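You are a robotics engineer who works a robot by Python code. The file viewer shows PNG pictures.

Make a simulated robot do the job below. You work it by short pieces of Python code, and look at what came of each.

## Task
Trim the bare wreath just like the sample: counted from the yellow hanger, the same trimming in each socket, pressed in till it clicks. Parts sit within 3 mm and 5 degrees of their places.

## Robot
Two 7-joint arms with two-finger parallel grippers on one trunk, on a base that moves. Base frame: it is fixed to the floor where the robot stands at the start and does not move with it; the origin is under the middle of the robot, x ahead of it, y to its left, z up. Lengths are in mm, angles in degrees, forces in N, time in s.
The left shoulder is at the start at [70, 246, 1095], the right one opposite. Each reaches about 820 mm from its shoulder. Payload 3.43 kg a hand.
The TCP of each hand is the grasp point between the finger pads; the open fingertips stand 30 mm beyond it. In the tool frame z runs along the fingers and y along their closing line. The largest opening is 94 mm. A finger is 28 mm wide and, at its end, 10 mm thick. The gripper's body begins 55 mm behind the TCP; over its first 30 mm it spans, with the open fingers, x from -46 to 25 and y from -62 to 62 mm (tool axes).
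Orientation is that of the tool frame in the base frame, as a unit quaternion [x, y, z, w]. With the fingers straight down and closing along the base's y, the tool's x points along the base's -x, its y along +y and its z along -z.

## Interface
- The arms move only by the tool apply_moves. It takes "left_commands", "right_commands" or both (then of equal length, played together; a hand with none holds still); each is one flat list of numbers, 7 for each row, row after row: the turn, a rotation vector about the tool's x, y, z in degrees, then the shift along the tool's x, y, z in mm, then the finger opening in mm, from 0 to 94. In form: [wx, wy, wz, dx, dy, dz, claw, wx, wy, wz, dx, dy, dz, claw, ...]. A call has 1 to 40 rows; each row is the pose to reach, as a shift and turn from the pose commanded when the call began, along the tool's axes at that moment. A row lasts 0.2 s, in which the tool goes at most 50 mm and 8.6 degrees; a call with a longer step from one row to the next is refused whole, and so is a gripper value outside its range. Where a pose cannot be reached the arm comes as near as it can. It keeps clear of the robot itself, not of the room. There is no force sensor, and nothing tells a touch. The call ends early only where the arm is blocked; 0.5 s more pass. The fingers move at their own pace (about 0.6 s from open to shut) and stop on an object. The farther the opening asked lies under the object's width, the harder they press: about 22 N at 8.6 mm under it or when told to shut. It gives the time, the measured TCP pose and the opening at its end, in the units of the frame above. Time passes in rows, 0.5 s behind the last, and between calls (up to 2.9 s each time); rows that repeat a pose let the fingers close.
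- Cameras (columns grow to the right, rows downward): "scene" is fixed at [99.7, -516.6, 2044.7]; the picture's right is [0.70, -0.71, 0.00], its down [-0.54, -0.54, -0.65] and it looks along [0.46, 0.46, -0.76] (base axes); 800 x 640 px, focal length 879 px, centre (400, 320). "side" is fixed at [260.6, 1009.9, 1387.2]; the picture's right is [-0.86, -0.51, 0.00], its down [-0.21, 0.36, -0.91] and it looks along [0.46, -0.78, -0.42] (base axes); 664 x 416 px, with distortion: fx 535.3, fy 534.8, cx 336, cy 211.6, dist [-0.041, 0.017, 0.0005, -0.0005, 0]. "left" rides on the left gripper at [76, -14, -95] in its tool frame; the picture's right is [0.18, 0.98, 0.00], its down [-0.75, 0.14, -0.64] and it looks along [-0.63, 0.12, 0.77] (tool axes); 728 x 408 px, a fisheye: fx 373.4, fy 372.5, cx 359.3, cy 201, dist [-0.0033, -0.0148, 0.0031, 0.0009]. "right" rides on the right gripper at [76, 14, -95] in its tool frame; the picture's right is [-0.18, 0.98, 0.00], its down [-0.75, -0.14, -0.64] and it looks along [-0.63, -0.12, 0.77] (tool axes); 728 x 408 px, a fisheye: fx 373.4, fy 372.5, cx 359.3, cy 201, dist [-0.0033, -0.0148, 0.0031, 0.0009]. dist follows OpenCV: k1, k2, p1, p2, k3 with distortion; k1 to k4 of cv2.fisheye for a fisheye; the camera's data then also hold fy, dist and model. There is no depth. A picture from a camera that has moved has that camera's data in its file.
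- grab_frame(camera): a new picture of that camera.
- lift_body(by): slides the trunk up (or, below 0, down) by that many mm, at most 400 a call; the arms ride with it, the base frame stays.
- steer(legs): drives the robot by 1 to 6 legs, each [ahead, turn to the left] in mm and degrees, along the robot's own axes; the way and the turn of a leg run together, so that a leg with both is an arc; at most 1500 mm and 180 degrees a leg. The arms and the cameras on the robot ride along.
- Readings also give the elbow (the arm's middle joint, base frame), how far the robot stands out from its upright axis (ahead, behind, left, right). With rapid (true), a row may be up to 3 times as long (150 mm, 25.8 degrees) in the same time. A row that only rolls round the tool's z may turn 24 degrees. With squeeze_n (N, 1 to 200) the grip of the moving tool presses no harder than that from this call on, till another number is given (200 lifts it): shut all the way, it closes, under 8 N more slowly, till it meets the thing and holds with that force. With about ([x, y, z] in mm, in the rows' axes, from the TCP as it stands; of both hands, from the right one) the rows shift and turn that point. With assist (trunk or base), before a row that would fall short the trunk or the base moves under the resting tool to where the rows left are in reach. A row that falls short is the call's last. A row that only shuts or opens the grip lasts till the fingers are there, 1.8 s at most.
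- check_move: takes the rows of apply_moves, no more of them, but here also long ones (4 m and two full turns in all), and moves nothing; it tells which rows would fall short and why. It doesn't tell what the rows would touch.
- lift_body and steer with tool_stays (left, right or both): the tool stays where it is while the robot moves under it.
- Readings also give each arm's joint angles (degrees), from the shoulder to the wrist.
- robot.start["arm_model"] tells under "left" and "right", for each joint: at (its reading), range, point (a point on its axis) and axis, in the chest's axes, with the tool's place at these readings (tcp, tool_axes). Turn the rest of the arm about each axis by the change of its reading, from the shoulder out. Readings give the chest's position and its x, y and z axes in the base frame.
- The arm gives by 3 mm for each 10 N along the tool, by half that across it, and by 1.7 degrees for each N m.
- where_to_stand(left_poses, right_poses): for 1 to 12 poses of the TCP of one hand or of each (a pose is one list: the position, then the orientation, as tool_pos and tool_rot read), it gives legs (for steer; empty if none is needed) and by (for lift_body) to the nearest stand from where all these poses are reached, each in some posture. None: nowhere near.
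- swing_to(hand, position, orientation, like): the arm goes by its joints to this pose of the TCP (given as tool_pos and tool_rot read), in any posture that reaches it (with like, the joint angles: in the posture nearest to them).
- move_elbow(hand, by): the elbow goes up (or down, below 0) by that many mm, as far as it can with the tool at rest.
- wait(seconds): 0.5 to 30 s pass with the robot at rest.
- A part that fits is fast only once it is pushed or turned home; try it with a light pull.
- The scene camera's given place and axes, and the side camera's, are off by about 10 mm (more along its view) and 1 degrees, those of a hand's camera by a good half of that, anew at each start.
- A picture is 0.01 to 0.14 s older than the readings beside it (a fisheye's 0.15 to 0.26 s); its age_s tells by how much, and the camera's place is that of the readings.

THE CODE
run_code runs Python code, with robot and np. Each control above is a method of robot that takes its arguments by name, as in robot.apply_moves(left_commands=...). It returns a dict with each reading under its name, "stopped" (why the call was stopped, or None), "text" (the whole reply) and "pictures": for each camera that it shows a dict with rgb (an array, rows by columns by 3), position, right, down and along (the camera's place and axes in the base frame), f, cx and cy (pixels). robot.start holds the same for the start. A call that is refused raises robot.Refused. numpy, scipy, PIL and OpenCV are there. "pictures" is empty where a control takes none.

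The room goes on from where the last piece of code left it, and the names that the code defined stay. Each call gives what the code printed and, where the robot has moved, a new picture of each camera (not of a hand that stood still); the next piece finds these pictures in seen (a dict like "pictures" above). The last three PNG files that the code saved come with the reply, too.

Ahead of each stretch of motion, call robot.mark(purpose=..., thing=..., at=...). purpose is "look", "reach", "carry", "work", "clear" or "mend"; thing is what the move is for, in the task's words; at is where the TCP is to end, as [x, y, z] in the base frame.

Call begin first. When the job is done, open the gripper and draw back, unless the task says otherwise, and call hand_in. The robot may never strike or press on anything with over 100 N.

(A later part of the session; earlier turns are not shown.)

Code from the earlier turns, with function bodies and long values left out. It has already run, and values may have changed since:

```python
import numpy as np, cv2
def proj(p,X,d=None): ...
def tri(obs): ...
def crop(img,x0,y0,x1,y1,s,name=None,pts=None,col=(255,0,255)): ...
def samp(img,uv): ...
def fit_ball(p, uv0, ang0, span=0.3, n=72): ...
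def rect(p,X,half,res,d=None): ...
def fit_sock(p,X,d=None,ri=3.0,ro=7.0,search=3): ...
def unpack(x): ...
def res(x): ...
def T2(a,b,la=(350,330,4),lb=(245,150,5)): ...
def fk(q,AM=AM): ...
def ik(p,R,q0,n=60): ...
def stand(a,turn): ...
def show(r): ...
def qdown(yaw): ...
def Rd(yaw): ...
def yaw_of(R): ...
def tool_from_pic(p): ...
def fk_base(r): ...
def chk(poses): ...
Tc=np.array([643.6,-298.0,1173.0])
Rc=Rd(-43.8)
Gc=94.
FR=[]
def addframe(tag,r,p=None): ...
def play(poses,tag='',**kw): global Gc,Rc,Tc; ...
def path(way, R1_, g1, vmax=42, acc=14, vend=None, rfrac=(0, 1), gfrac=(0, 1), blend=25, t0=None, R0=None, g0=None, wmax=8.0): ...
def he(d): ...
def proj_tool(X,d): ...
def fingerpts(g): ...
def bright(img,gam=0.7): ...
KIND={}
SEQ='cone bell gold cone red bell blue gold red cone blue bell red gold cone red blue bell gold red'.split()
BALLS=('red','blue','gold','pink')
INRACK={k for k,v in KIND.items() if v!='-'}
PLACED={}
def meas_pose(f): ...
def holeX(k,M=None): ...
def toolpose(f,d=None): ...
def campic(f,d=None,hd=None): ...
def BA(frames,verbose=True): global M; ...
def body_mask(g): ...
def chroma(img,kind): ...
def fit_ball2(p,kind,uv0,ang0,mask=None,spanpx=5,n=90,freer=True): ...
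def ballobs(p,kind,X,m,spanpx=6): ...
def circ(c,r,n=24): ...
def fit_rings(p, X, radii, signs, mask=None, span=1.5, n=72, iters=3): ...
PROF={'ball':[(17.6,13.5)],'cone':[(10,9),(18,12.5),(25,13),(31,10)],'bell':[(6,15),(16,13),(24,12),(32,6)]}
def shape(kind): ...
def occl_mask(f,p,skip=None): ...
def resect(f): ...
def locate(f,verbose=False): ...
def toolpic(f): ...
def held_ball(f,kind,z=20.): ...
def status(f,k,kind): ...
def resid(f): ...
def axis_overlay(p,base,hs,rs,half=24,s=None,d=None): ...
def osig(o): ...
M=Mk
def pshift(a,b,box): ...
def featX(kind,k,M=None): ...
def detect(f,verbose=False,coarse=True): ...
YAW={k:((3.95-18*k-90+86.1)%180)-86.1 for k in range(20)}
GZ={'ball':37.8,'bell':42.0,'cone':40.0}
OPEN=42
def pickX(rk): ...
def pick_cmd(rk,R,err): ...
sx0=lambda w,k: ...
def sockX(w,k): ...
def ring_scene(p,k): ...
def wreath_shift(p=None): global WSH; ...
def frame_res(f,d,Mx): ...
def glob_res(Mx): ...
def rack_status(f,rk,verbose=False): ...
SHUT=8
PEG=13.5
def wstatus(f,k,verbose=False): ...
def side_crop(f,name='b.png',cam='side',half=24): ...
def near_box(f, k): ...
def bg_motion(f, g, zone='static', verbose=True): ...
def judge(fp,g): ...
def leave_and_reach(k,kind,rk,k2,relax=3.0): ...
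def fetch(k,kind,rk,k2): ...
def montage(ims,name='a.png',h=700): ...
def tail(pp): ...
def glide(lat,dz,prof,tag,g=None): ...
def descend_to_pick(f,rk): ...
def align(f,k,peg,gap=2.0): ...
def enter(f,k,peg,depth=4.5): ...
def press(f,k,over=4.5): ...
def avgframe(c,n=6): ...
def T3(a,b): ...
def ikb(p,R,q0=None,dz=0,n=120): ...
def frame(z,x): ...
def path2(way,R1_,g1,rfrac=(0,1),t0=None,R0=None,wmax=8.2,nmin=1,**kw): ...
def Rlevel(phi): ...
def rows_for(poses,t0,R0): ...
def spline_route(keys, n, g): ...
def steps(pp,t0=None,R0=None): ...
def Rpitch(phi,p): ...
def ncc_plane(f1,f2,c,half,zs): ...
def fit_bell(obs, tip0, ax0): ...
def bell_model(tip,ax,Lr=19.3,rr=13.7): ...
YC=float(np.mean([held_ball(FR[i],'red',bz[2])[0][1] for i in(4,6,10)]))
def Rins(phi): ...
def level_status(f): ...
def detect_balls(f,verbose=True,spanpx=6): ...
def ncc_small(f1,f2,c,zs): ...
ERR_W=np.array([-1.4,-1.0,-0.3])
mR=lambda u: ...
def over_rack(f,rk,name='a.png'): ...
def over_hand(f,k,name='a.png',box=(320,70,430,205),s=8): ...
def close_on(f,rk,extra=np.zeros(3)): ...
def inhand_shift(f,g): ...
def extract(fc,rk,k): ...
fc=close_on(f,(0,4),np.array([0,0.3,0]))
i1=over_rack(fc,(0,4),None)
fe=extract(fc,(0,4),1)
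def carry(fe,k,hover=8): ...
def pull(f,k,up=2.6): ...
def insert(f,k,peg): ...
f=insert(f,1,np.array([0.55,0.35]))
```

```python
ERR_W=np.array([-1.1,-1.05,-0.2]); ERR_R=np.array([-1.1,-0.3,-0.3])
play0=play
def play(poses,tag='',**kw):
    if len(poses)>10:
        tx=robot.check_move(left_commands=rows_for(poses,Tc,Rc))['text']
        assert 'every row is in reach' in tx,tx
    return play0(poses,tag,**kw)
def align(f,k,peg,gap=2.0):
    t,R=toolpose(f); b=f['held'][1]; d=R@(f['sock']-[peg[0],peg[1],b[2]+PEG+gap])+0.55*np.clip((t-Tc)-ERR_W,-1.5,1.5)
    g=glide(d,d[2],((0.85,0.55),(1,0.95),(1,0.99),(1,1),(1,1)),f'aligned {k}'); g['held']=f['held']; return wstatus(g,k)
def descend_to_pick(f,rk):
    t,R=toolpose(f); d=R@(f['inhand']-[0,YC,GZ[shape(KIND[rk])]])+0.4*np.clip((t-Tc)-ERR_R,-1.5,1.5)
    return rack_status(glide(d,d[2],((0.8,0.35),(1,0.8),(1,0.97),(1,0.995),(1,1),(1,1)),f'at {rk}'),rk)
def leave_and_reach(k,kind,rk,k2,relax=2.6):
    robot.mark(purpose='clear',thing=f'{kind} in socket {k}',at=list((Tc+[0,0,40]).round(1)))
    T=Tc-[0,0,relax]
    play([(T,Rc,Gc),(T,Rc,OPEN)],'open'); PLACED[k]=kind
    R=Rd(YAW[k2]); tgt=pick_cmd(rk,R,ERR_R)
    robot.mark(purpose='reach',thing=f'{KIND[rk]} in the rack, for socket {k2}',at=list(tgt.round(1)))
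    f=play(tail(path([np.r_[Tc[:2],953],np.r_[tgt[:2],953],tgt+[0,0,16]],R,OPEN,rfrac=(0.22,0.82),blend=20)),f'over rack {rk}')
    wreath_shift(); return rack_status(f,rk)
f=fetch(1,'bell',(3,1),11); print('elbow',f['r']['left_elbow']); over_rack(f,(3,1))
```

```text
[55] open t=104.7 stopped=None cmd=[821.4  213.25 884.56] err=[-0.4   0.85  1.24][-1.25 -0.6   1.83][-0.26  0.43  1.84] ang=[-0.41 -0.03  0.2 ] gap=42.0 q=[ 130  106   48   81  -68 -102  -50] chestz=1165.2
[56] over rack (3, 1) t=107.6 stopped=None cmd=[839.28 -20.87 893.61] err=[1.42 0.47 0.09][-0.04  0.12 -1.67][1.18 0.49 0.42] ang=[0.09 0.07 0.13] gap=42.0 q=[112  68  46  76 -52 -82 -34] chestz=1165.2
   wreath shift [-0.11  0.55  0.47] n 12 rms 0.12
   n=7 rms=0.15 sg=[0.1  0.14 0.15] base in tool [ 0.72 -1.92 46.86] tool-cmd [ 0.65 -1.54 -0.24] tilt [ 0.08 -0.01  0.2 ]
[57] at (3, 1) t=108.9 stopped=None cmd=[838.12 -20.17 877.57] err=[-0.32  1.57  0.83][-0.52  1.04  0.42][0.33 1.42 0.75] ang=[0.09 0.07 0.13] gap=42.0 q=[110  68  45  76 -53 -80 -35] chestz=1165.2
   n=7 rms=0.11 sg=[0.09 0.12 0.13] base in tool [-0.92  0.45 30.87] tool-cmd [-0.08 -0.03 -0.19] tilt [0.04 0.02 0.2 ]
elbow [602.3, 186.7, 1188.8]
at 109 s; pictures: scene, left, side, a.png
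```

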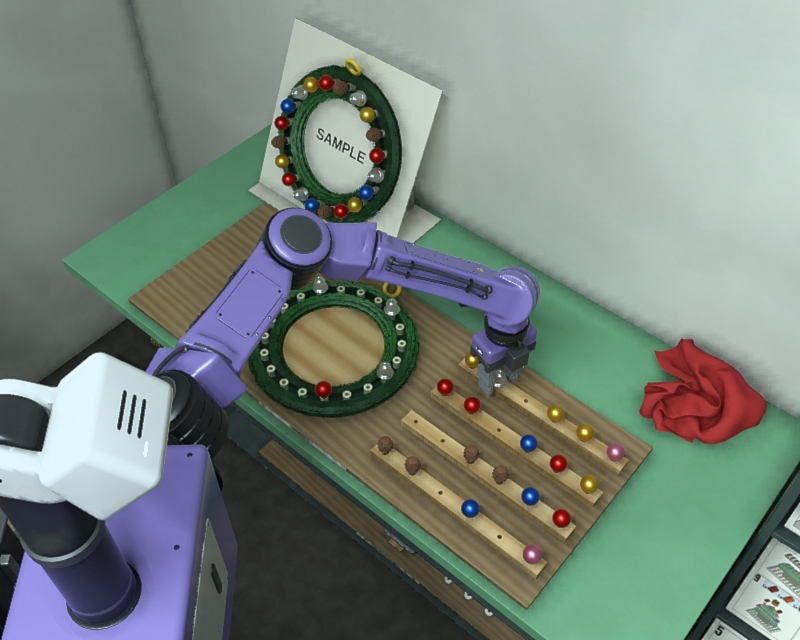

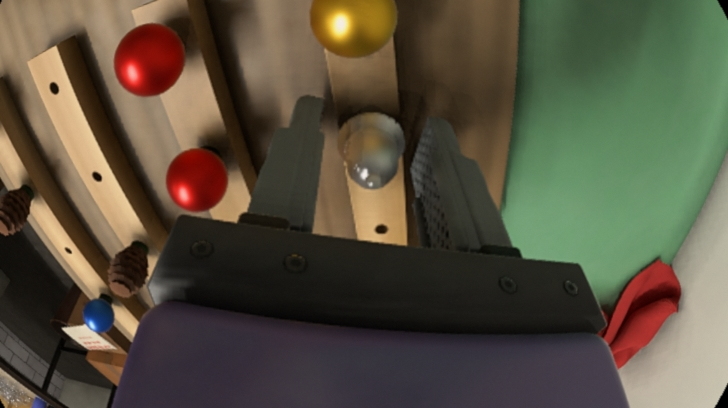

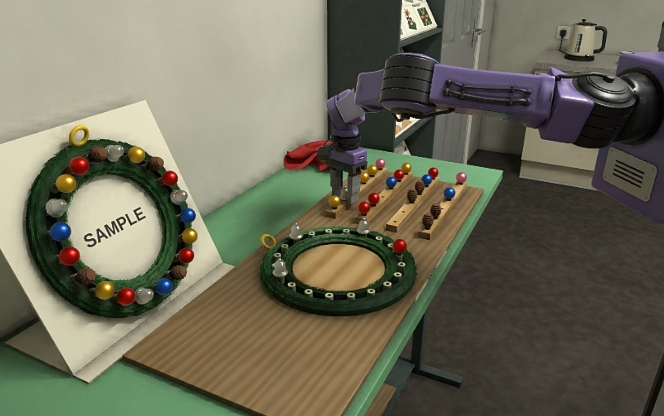

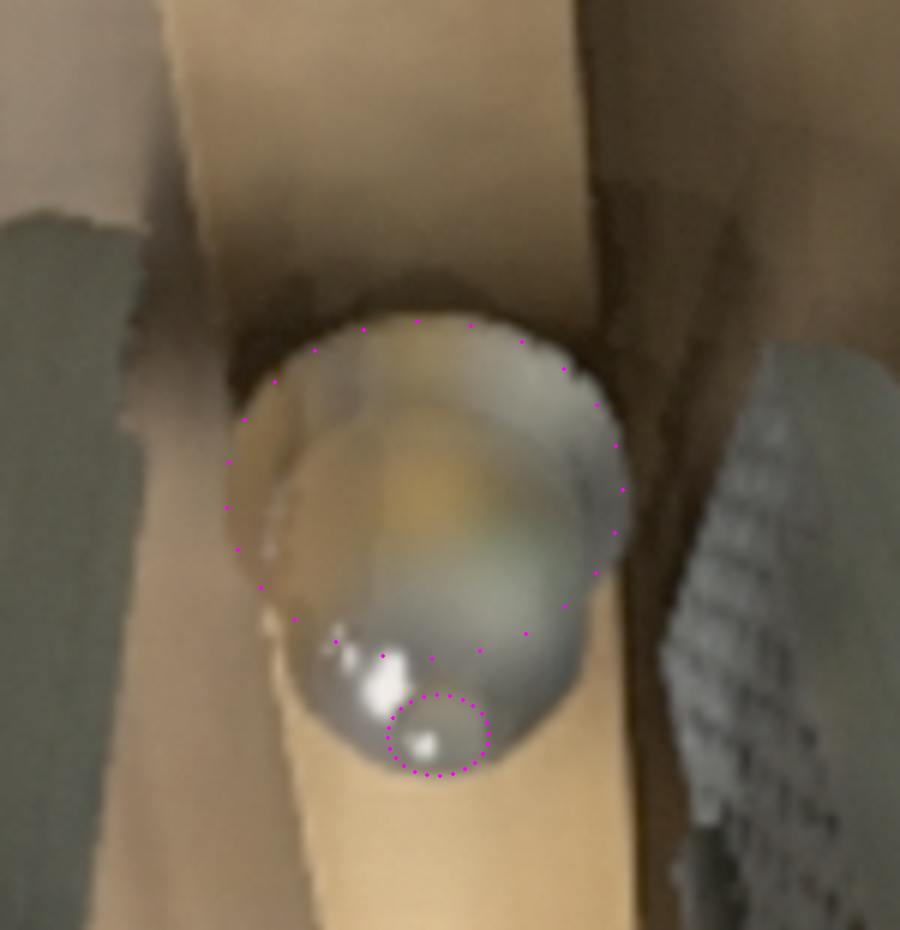

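```python
fc=close_on(f,(3,1)); i1=over_rack(fc,(3,1),None)
fe=extract(fc,(3,1),11); i2=over_hand(fe,11,None)
assert 25<fe['r']['left_finger_gap']<27.5
f=carry(fe,11); resid(f); montage([i1,i2,over_hand(f,11,None)],h=700)
```

```text
[58] closed (3, 1) t=110.3 stopped=None cmd=[838.42 -20.24 877.52] err=[-0.42  1.54  1.08][-0.58  0.97  0.71][0.04 1.39 0.86] ang=[-0.07  0.09  0.13] gap=26.1 q=[110  68  45  76 -53 -80 -35] chestz=1165.2
   n=7 rms=0.11 sg=[0.09 0.12 0.13] base in tool [-0.9   0.68 30.74] tool-cmd [-0.61  0.09 -0.26] tilt [-0.   -0.01  0.21]
[59] out of (3, 1) t=111.7 stopped=None cmd=[838.42 -20.24 901.52] err=[-1.22  0.34  0.48][-1.55 -0.67  0.12][-0.76 -0.07  2.05] ang=[0.09 0.07 0.13] gap=26.1 q=[114  69  45  78 -52 -84 -33] chestz=1165.2
   in-hand shift [ 0.55 -0.17]
[60] over 11 t=118.0 stopped=None cmd=[587.5  272.13 907.11] err=[-2.   -0.63  0.89][-1.9  -0.22 -1.67][-1.1   0.74  0.47] ang=[0.09 0.07 0.13] gap=26.1 q=[ 165   28  -76  129   29  -26 -152] chestz=1165.0
   n=7 rms=0.04 sg=[0.06 0.1  0.18] socket in tool [-1.65  1.96 52.04] tool-cmd [-2.15  0.03 -0.4 ] tilt [-0.06  0.02  0.2 ]
   in-hand shift [0.64 0.34] elbow [490.5, 156.7, 1396.2]
     sock 0 [ 0.07 -0.02];     sock 2 [ 0.02 -0.08];     sock 3 [-0.05  0.05];     sock 9 [-0.06 -0.01];     sock 12 [0.06 0.05];     sock 18 [-0.01 -0.04];     sock 19 [ 0.04 -0.04];
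at 118 s; pictures: scene, left, side, a.png
```

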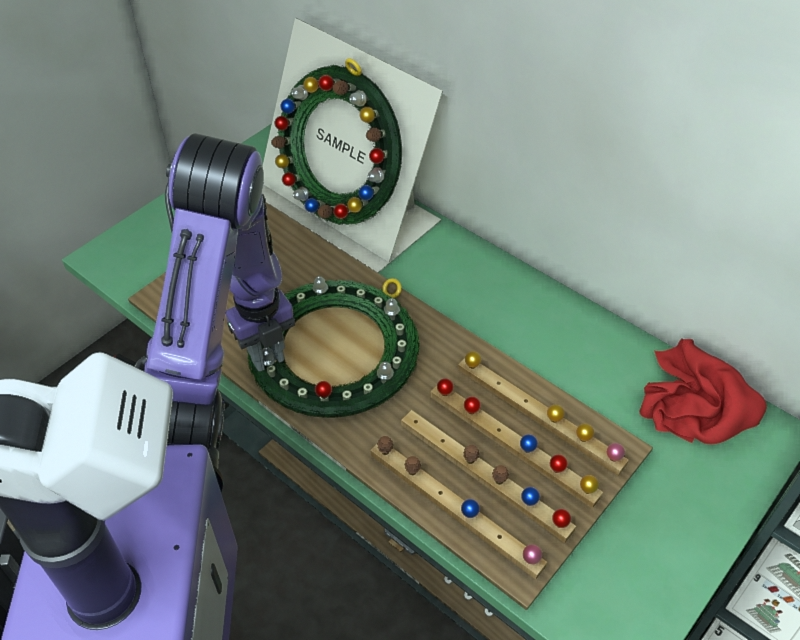

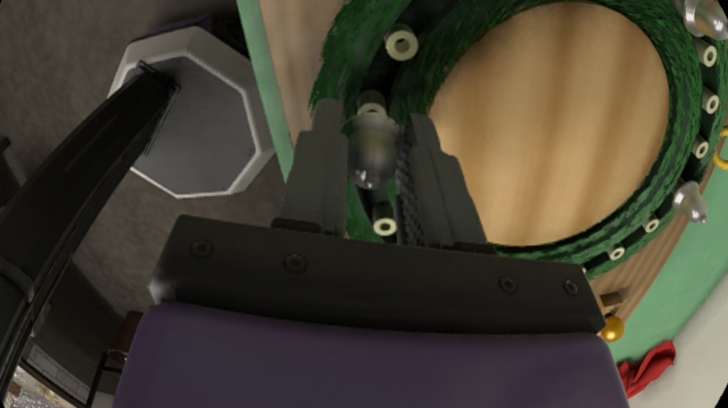

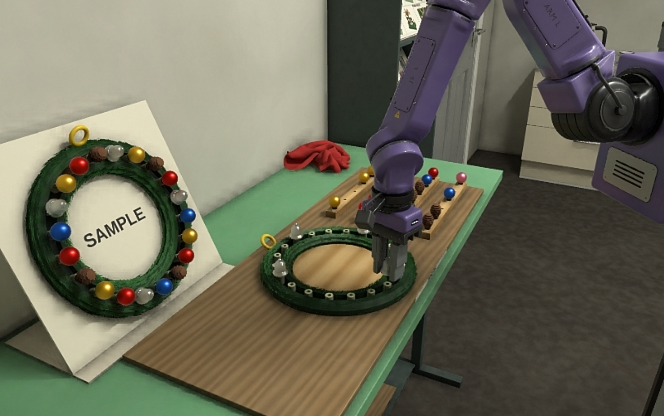

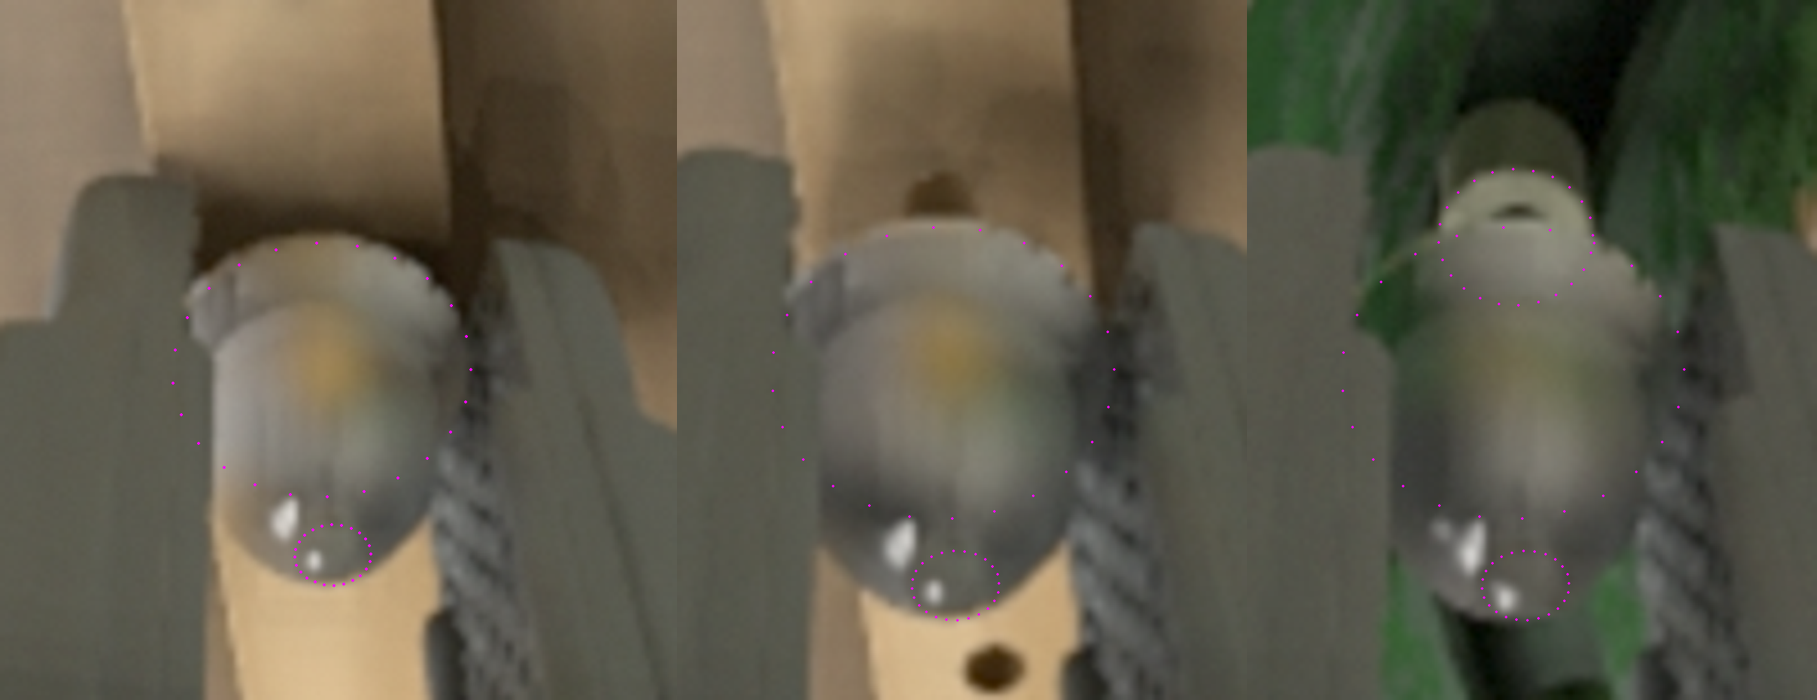

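```python
f['held']=('bell',np.array([-0.8,0.2,30.74]))
f=insert(f,11,np.array([-0.8,0.4])); over_hand(f,11,s=6)
```

```text
[61] aligned 11 t=119.0 stopped=None cmd=[588.23 271.53 901.2 ] err=[-0.03  0.07  0.2 ][-0.55  0.99  0.22][-0.32  1.06  1.21] ang=[0.09 0.07 0.13] gap=26.1 q=[ 165   29  -76  129   28  -25 -152] chestz=1165.0
   n=7 rms=0.06 sg=[0.07 0.09 0.18] socket in tool [-1.4  -0.39 46.93] tool-cmd [-0.66 -0.16  0.4 ] tilt [-0.06  0.02  0.19]
   offset before entering [-0.6  -0.79]
[62] enter 11 t=120.3 stopped=None cmd=[587.45 271.19 894.01] err=[-1.35  0.81  0.59][-1.42 -0.36 -0.25][-0.45  0.52  0.63] ang=[0.09 0.07 0.13] gap=26.1 q=[ 165   31  -76  128   28  -23 -153] chestz=1165.0
   n=5 rms=0.05 sg=[0.07 0.15 0.48] socket in tool [-0.4   0.41 39.73] tool-cmd [-0.91 -0.63  0.39] tilt [-0.04 -0.    0.17]
   lag -0.01 in-hand shift [-0.01  0.09]
[63] press 11 t=121.6 stopped=None cmd=[587.7  271.37 880.51] err=[-0.9   0.43  5.69][-1.88  1.    4.79][ 0.16 -0.04  5.99] ang=[-0.09 -0.07  0.13] gap=26.1 q=[ 165   33  -75  128   28  -22 -153] chestz=1164.9
   n=5 rms=0.09 sg=[0.06 0.1  0.21] socket in tool [-0.69 -0.05 30.85] tool-cmd [-0.68 -0.6   5.01] tilt [-0.14 -0.06  0.17]
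   collar gap 0.11 give 4.61 in-hand shift [0.04 0.08]
[64] pull 11 t=122.7 stopped=None cmd=[587.7  271.37 887.72] err=[-1.4  -0.07 -0.22][-1.15 -0.07 -1.94][ 0.88 -0.01  0.93] ang=[-0.14  0.18  0.29] gap=26.1 q=[ 165   32  -75  128   28  -22 -153] chestz=1165.4
   n=5 rms=0.11 sg=[0.06 0.1  0.21] socket in tool [-0.73 -0.05 30.95] tool-cmd [-0.7  -0.57 -2.1 ] tilt [-0.12 -0.12  0.22]
   hand rose 1.01 against the table [ 0.42 -0.13], 0.04 against the wreath; in-hand shift [0.01 0.03]; holds=True
at 123 s; pictures: scene, left, side, a.png
```

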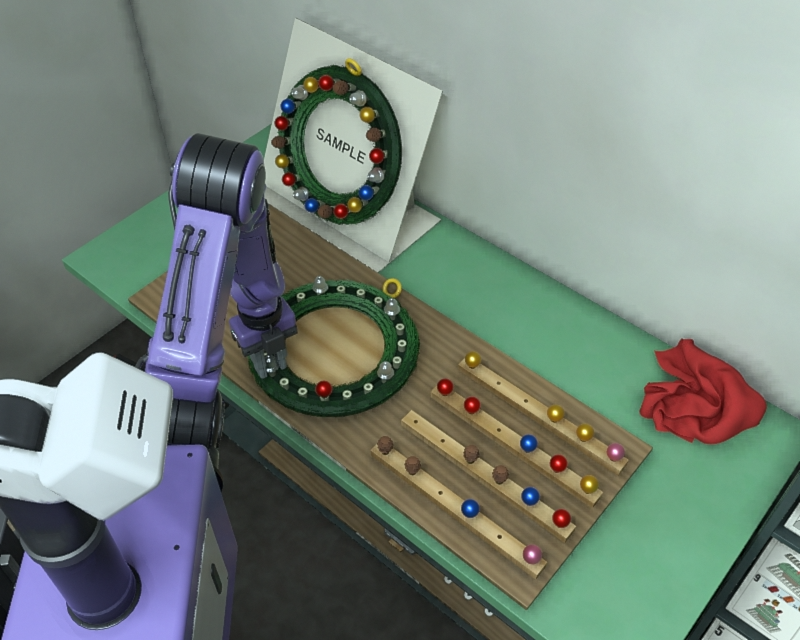

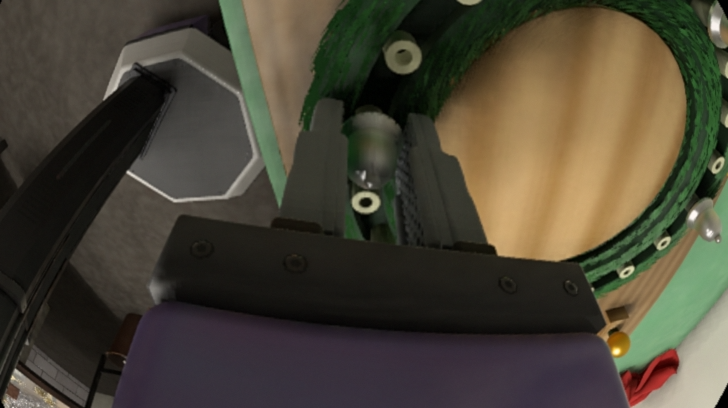

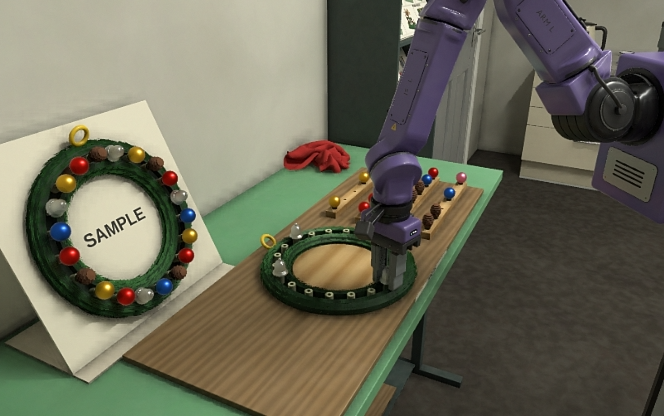

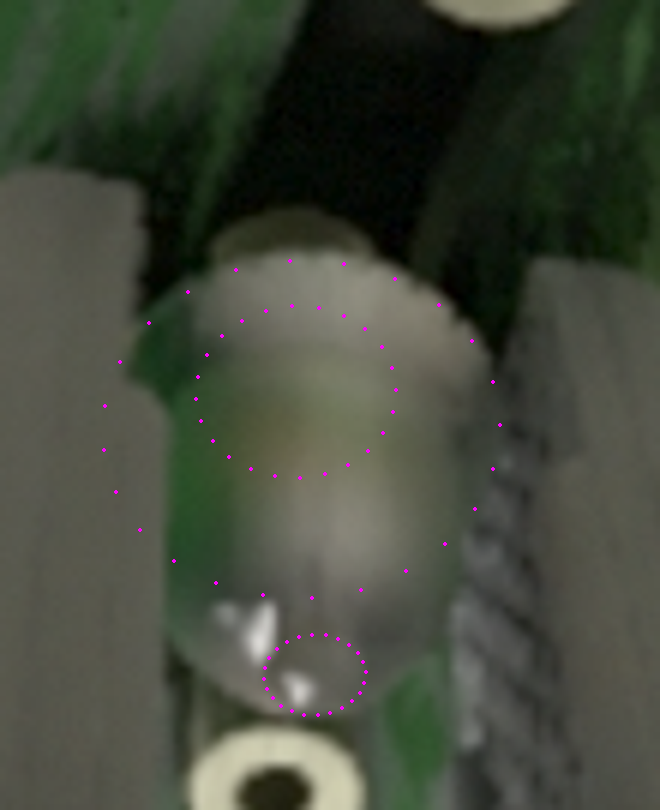

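```python
GZ['cone']=37.5; ERR_W=np.array([-1.0,-0.8,-0.1]); ERR_R=np.array([-0.9,-0.3,-0.2])
PROF['cone']=[(4,7),(12,10),(19,12.5),(25,12.5),(31,9.5)]
f=fetch(11,'bell',(0,0),0); print('elbow',f['r']['left_elbow']); over_rack(f,(0,0))
```

```text
[65] open t=123.4 stopped=None cmd=[587.7  271.37 885.12] err=[0.1  0.63 0.08][-1.34  0.35 -0.68][ 0.81 -0.42  1.44] ang=[-0.05  0.25  0.13] gap=42.3 q=[ 165   32  -75  128   27  -22 -153] chestz=1165.5
[66] over rack (0, 0) t=126.5 stopped=None cmd=[611.17  19.93 900.21] err=[ 0.03 -1.13  0.29][-0.65  0.83 -0.94][0.85 0.2  1.55] ang=[ 0.08 -0.08  0.02] gap=42.3 q=[ 147    0  -30  135   53  -26 -106] chestz=1165.1
   wreath shift: too few sockets seen
   n=4 rms=0.03 sg=[0.24 0.26 0.5 ] base in tool [ 0.01 -0.86 53.77] tool-cmd [-0.01 -0.37  0.07] tilt [ 0.13 -0.04  0.03]
[67] at (0, 0) t=127.8 stopped=None cmd=[610.61  19.89 884.05] err=[ 0.39 -0.49  1.05][-1.17 -0.44 -1.01][ 0.17 -0.55  1.64] ang=[ 0.08 -0.08  0.02] gap=42.3 q=[ 144    3  -29  134   55  -22 -110] chestz=1165.4
   n=4 rms=0.06 sg=[0.28 0.26 0.5 ] base in tool [ 0.64  1.   37.74] tool-cmd [-1.27 -1.02  0.2 ] tilt [ 0.1  -0.08  0.06]
elbow [485.3, -26.5, 1386.1]
at 128 s; pictures: scene, left, side, a.png
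```

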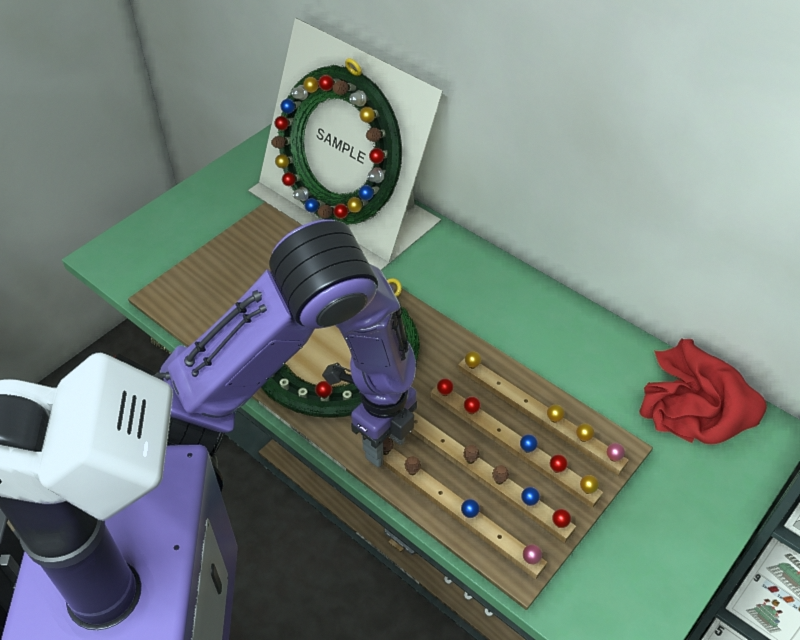

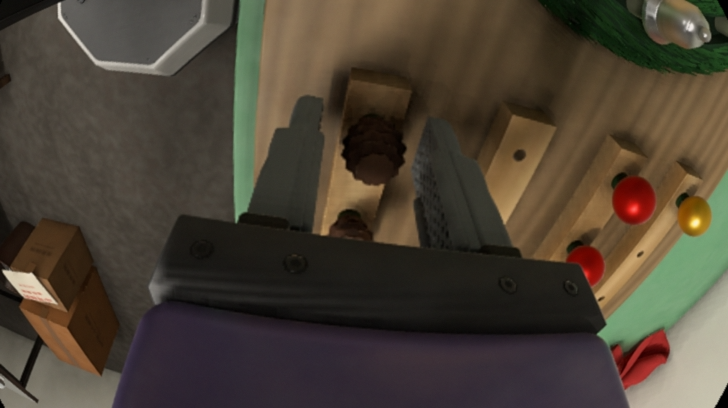

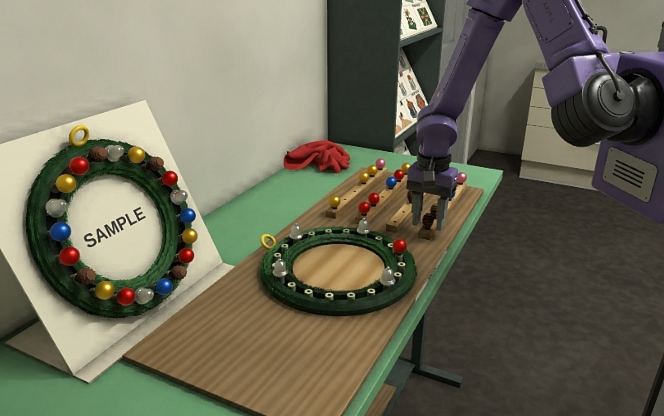

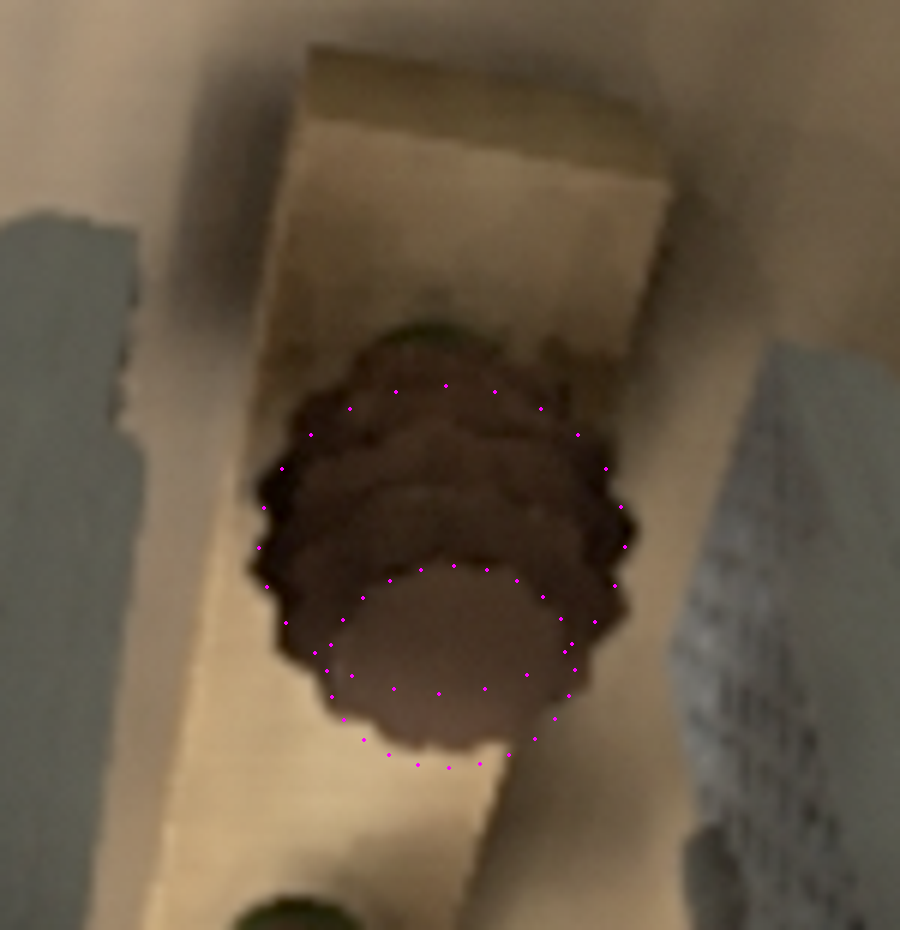

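```python
def over_rack(f,rk,name='a.png'):
    X=pickX(rk); sh=shape(KIND[rk])
    P={'bell':[(5,13.9),(32.8,3)],'cone':[(0,5.6),(33.7,7)],'ball':[(18.1,0.1)]}[sh]
    return crop(bright(f['p']['rgb'],0.55),315,80,435,205,6,name,proj(campic(f),np.concatenate([circ(X+[0,0,h],r) for h,r in P])))
def over_hand(f,k,name='a.png',box=(325,75,425,195),s=8):
    kind,b=f['held']; P={'cone':[(33.7,7),(0,5.6),(-PEG+2.6,2.6)],'ball':[(-PEG+2.6,2.6)]}[shape(kind)]
    pts_=np.r_[proj_tool(np.concatenate([circ(b-[0,0,h],r,16) for h,r in P]),M['he']),proj(campic(f),circ(sockX(M['w'],k),7.1))]
    return crop(bright(f['p']['rgb'],0.55),*box,s,name,pts_)
def inhand_shift(f,g):
    box={'ball':(358,125,396,175),'bell':(354,118,398,180),'cone':(358,125,392,176)}[shape(f['held'][0])]
    return pshift(f['p']['rgb'],g['p']['rgb'],box)
fc=close_on(f,(0,0)); i1=over_rack(fc,(0,0),None)
fe=extract(fc,(0,0),0); montage([i1,over_hand(fe,0,None),side_crop(fe,None)],h=700)
```

```text
[68] closed (0, 0) t=129.2 stopped=None cmd=[611.35  19.94 883.86] err=[-1.05 -0.14 -0.66][-1.27 -0.06 -2.23][-0.5   0.11  0.52] ang=[ 0.08 -0.08  0.02] gap=22.5 q=[ 144    3  -29  134   54  -22 -110] chestz=1165.4
   n=4 rms=0.04 sg=[0.27 0.26 0.49] base in tool [ 0.63  0.34 36.46] tool-cmd [-1.34 -1.02 -0.89] tilt [ 0.1  -0.07  0.04]
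[69] out of (0, 0) t=130.7 stopped=None cmd=[611.35  19.94 907.86] err=[-1.05 -0.94 -0.16][-1.45  0.72 -0.73][ 0.16 -0.3   0.22] ang=[ 0.08 -0.08  0.02] gap=22.5 q=[ 148   -1  -31  135   53  -27 -106] chestz=1165.4
   in-hand shift [-0.02  0.21]
at 131 s; pictures: scene, left, side, a.png
```

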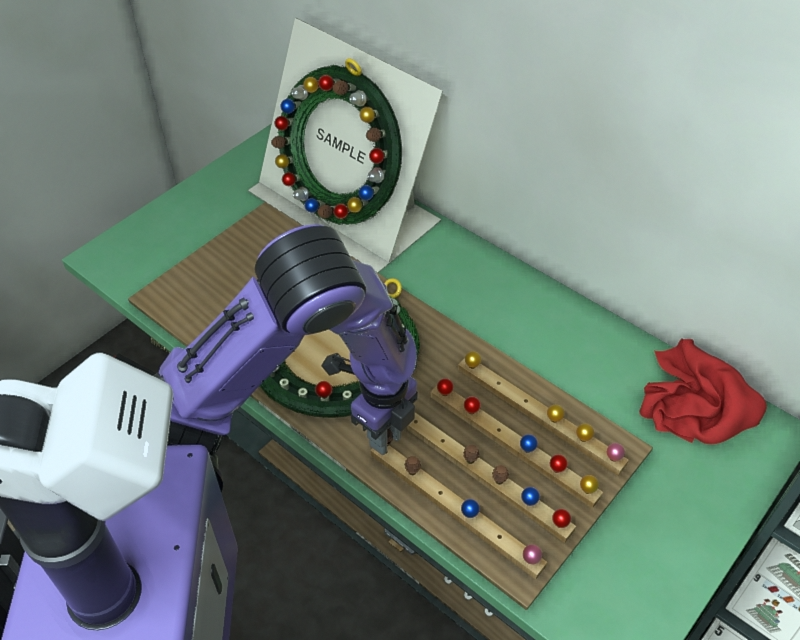

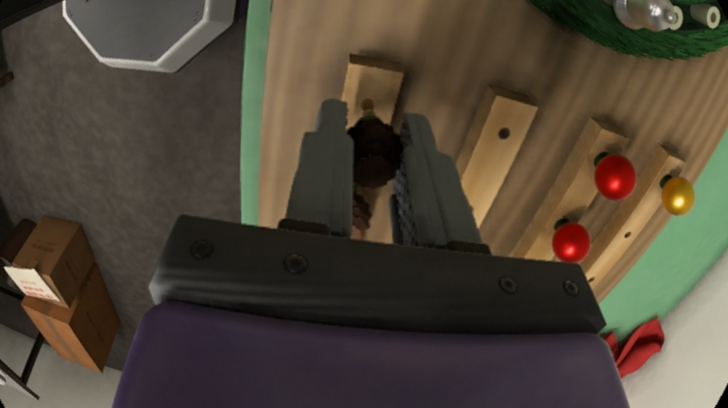

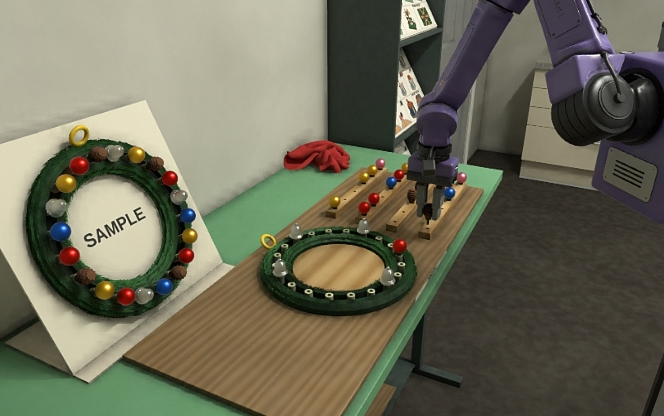

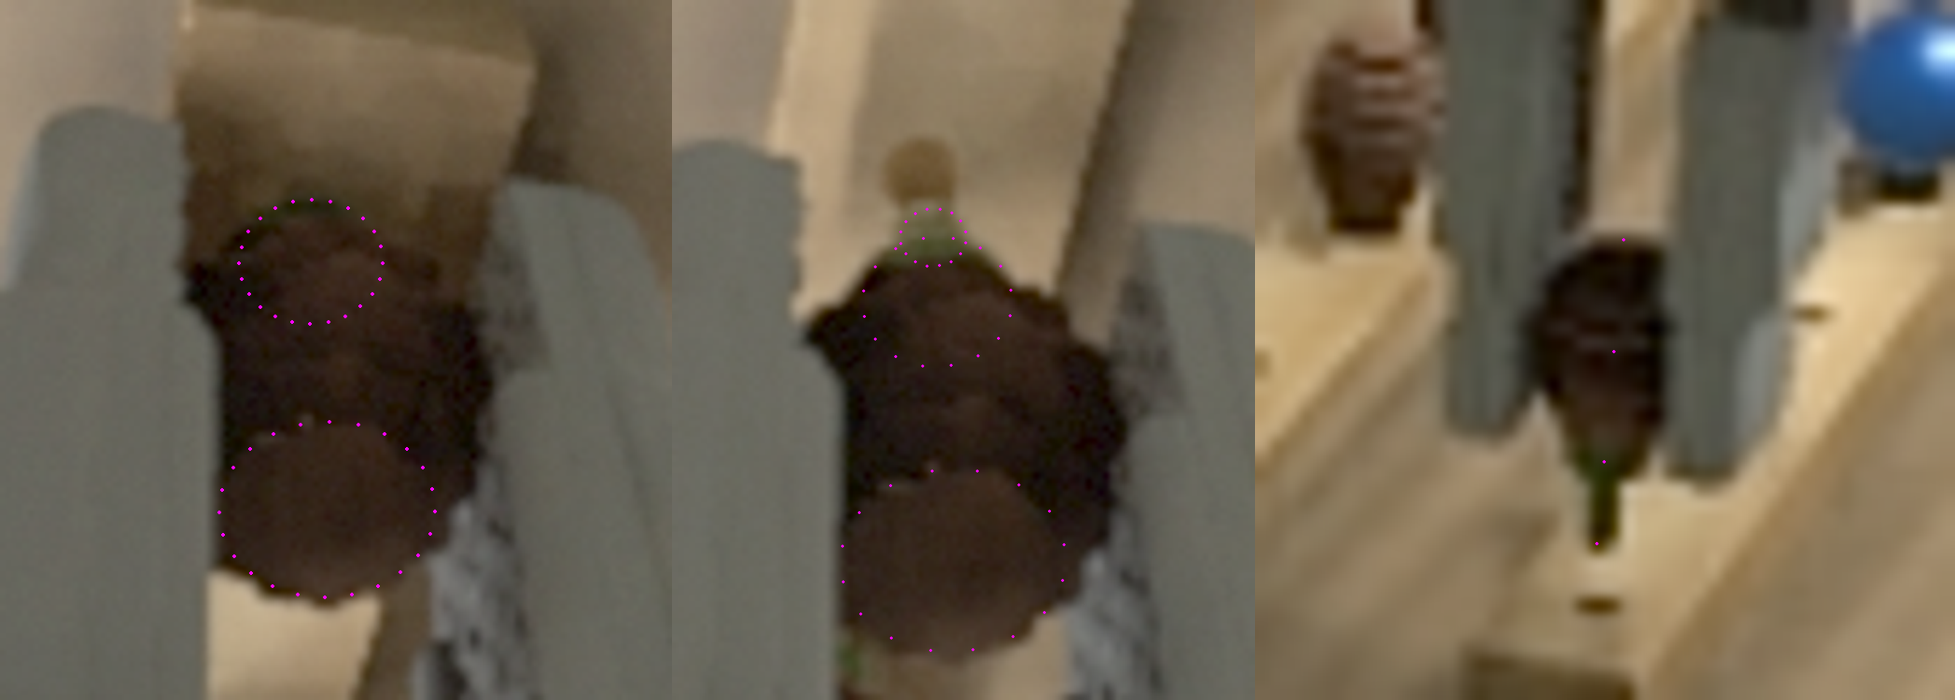

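```python
def carry_insert(fe,k,peg):
    f=carry(fe,k); sh=inhand_shift(fe,f); ims=[over_hand(f,k,None)]
    if abs(f['r']['left_finger_gap']-fe['r']['left_finger_gap'])>0.6 or np.abs(sh).max()>1.0 or len(f['ob'])<3: print('STOP: check the grip'); montage(ims); return f
    f=insert(f,k,np.array(peg)); ims.append(over_hand(f,k,None)); montage(ims,h=600); return f
fe['held']=('cone',np.array([0.63,0.1,36.5]))
f=carry_insert(fe,0,(0.65,0.0))
```

```text
[70] over 0 t=134.1 stopped=None cmd=[823.82 250.83 912.77] err=[ 0.38 -0.03 -0.67][ 0.4   0.49 -0.53][-0.18 -0.76  1.42] ang=[ 0.08 -0.08  0.02] gap=22.5 q=[ 132   38  -53   78   43  -59 -104] chestz=1167.2
   n=7 rms=0.08 sg=[0.13 0.11 0.34] socket in tool [ 0.54 -0.3  58.84] tool-cmd [-0.76 -0.8   0.74] tilt [ 0.11 -0.14  0.01]
   in-hand shift [ 0.04 -0.07] elbow [588.8, 105.8, 1293.9]
   offset before entering [-0.11 -0.3 ]
[71] enter 0 t=135.4 stopped=None cmd=[823.6  250.74 899.43] err=[ 0.3  -0.64 -0.43][-1.04  0.06 -1.22][-0.62 -1.72  1.22] ang=[ 0.08 -0.08  0.02] gap=22.5 q=[ 130   39  -52   77   43  -57 -105] chestz=1167.2
   n=5 rms=0.11 sg=[0.12 0.11 0.45] socket in tool [ 0.47  0.32 44.16] tool-cmd [-1.1  -0.63 -0.6 ] tilt [ 0.08 -0.11  0.04]
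   lag -1.34 in-hand shift [0.33 0.15]
[72] press 0 t=136.7 stopped=None cmd=[823.75 250.66 885.93] err=[-0.95 -0.06  4.87][-0.86  0.77  4.59][ 0.29 -0.18  5.36] ang=[ 0.17 -0.16 -0.06] gap=22.5 q=[ 128   39  -51   76   44  -57 -106] chestz=1164.7
   n=4 rms=0.06 sg=[0.11 0.12 0.45] socket in tool [ 0.23 -0.07 36.21] tool-cmd [-0.92 -0.26  4.95] tilt [ 0.08 -0.2   0.  ]
   collar gap -0.29 give 4.21 in-hand shift [0.04 0.18]
[73] pull 0 t=137.8 stopped=None cmd=[823.75 250.66 892.74] err=[-0.05 -0.46 -1.84][-0.66  1.9  -1.05][-0.67 -0.13 -1.09] ang=[ 0.16  0.01 -0.06] gap=22.5 q=[ 129   39  -52   77   44  -57 -106] chestz=1164.0
   n=4 rms=0.07 sg=[0.11 0.12 0.46] socket in tool [ 0.1  -0.07 36.62] tool-cmd [-0.87 -0.15 -1.45] tilt [ 0.11 -0.11  0.08]
   hand rose 0.09 against the table [-0.04  0.03], 0.08 against the wreath; in-hand shift [-0.69 -0.15]; holds=True
at 138 s; pictures: scene, left, side, a.png
```

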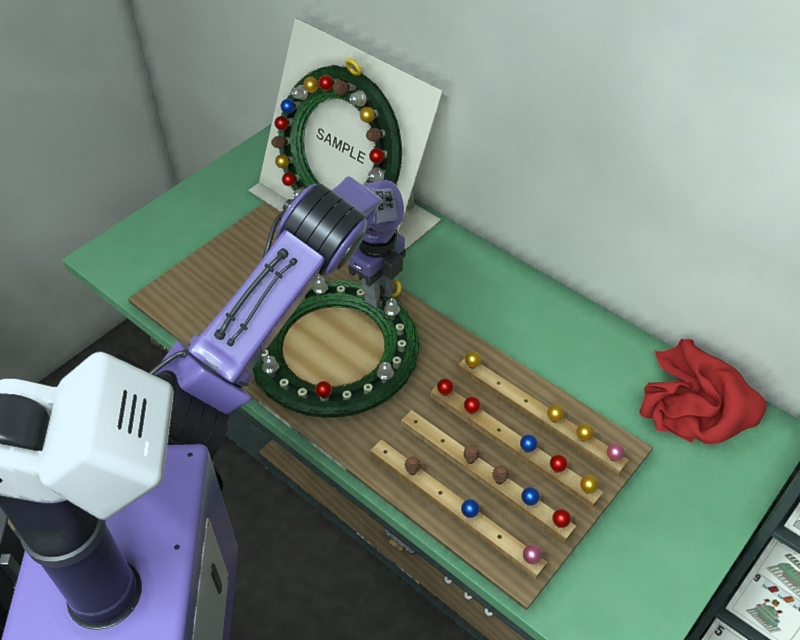

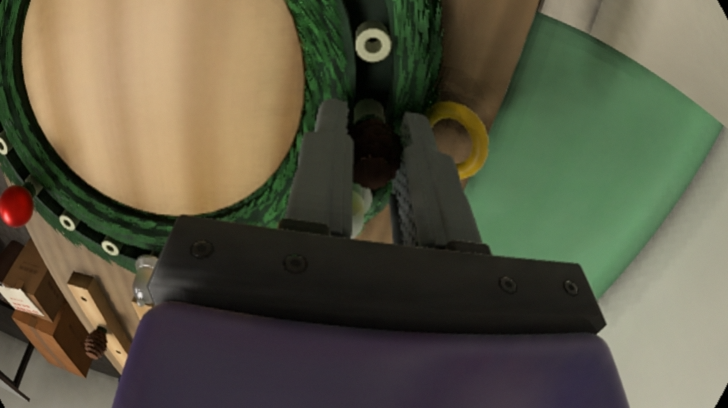

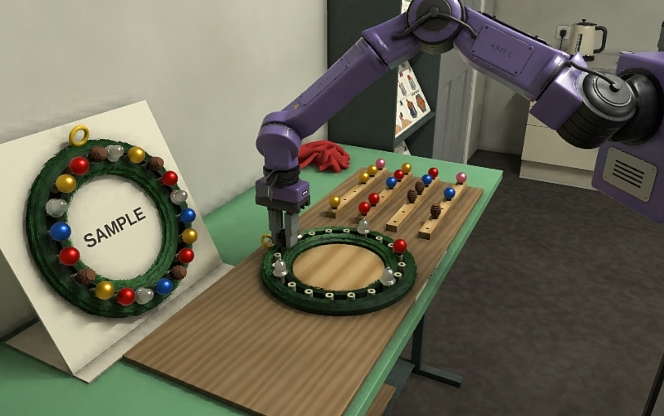

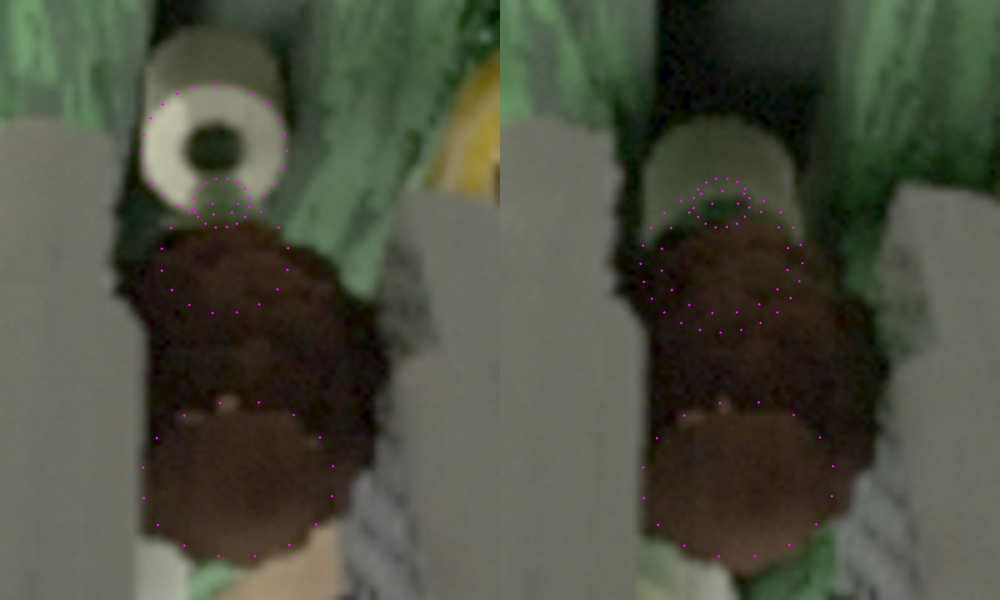

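```python
def pull_more(fp,g,k):
    for i in range(2):
        if g['rise']>0.5 or not g['ok']: break
        h=glide(np.zeros(3),1.3,((0,1),(0,1),(0,1)),f'pull more {k}'); h['held']=fp['held']; wstatus(h,k); g=judge(fp,h)
    return g
def pull(f,k,up=2.6):
    t,R=toolpose(f); zero=t[2]-ERR_W[2]
    g=glide(np.zeros(3),zero+up-Tc[2],((0,0.5),(0,0.9),(0,1),(0,1),(0,1)),f'pull {k}'); g['held']=f['held']; wstatus(g,k); return pull_more(f,judge(f,g),k)
f=pull_more(FR[72],f,0)
```

```text
[74] pull more 0 t=138.6 stopped=None cmd=[823.75 250.66 894.04] err=[ 0.35 -1.26 -0.44][-1.02  0.25 -0.84][-0.3  -0.54  0.18] ang=[ 0.18 -0.48  0.02] gap=22.5 q=[ 130   38  -52   77   44  -56 -106] chestz=1164.0
   n=4 rms=0.07 sg=[0.12 0.12 0.47] socket in tool [-0.32  0.03 38.07] tool-cmd [-1.18  0.21 -1.3 ] tilt [ 0.18 -0.37  0.13]
   hand rose 1.98 against the table [0.08 0.43], 0.13 against the wreath; in-hand shift [-0.24 -0.19]; holds=True
at 139 s; pictures: scene, side
```

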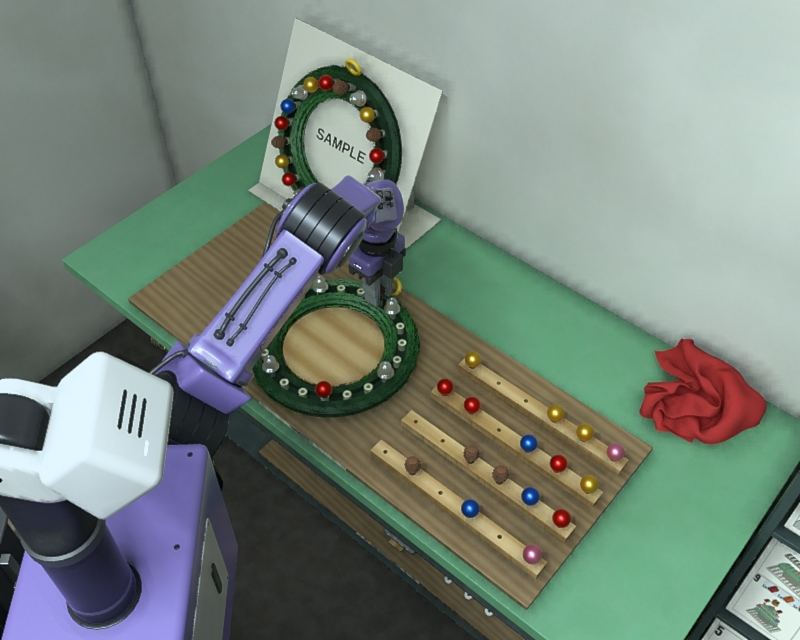

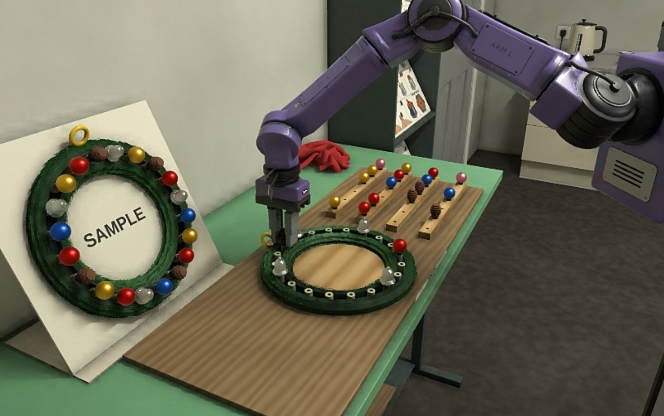

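```python
def fetch(f,k,rk,k2):
    assert f['ok'] and f['rise']>0.5 and f['held'][0]==SEQ[k]
    assert KIND[rk]==SEQ[k2] and rk in INRACK and k2 not in PLACED and k2!=k
    f=leave_and_reach(k,SEQ[k],rk,k2,relax=f['rise']+1.3)
    assert len(f['ob'])>=3 and np.linalg.norm(f['inhand'][:2])<4,'look first'
    f=descend_to_pick(f,rk); ims=[over_rack(f,rk,None)]; e=f['inhand']-[0,YC,GZ[shape(KIND[rk])]]
    if abs(e[1])>1.8 or abs(e[0])>2.5 or abs(e[2])>2: print('STOP: off centre'); montage(ims); return f
    fc=close_on(f,rk); fe=extract(fc,rk,k2); b=fe['held'][1]; b[1]=0.6*YC+0.4*b[1]
    if KIND[rk] in BALLS: hb=held_ball(fe,KIND[rk],b[2]-18.1); print('   ball in hand',hb[0],hb[1],round(hb[3],2)); fe['ball']=hb[0]
    print('   base in hand',b); ims.append(over_hand(fe,k2,None)); montage(ims,h=700); return fe
fe=fetch(f,0,(0,1),9)
```

```text
[75] open t=139.4 stopped=None cmd=[823.75 250.66 890.75] err=[0.95 0.74 1.35][-0.74  0.6  -0.81][ 0.49 -0.65  1.05] ang=[-0.24 -0.09  0.02] gap=41.5 q=[ 129   39  -51   76   44  -57 -106] chestz=1164.0
[76] over rack (0, 1) t=142.9 stopped=None cmd=[614.91 -35.91 900.21] err=[-0.21  0.51 -0.11][-0.99  1.12 -2.05][-0.85  1.18 -1.32] ang=[-0.16 -0.03 -0.09] gap=41.5 q=[143  -8 -24 130  60 -31 -80] chestz=1165.2
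   wreath shift: too few sockets seen
   n=6 rms=0.07 sg=[0.11 0.13 0.37] base in tool [-1.14 -0.17 53.03] tool-cmd [-1.12  0.94 -0.68] tilt [-0.1  -0.02 -0.17]
[77] at (0, 1) t=144.1 stopped=None cmd=[615.03 -36.59 884.5 ] err=[-0.53 -1.31  1.1 ][-1.53  0.05 -0.52][-0.3  -0.27  0.11] ang=[-0.16 -0.03 -0.09] gap=41.5 q=[141  -6 -23 129  60 -28 -82] chestz=1165.2
   n=6 rms=0.05 sg=[0.11 0.1  0.35] base in tool [ 0.98  0.15 38.06] tool-cmd [-0.73 -0.47  0.08] tilt [-0.14 -0.   -0.16]
[78] closed (0, 1) t=145.5 stopped=None cmd=[615.08 -36.56 884.05] err=[-0.38 -1.24  1.15][-1.75 -0.32 -0.14][-0.82 -0.49  0.06] ang=[-0.16 -0.03 -0.09] gap=23.4 q=[141  -6 -23 129  60 -28 -82] chestz=1165.2
   n=7 rms=0.08 sg=[0.1  0.1  0.26] base in tool [ 1.62  0.53 37.27] tool-cmd [-0.94 -1.27 -0.26] tilt [-0.06 -0.06 -0.14]
[79] out of (0, 1) t=146.9 stopped=None cmd=[615.08 -36.56 908.05] err=[-0.98 -0.24  0.45][-1.25  1.22 -0.45][-0.65  0.01  0.2 ] ang=[-0.16 -0.03 -0.09] gap=23.4 q=[145  -9 -24 131  58 -32 -78] chestz=1165.2
   in-hand shift [-0.02 -0.07]
   base in hand [ 1.62  0.26 37.27]
at 147 s; pictures: scene, left, side, a.png
```

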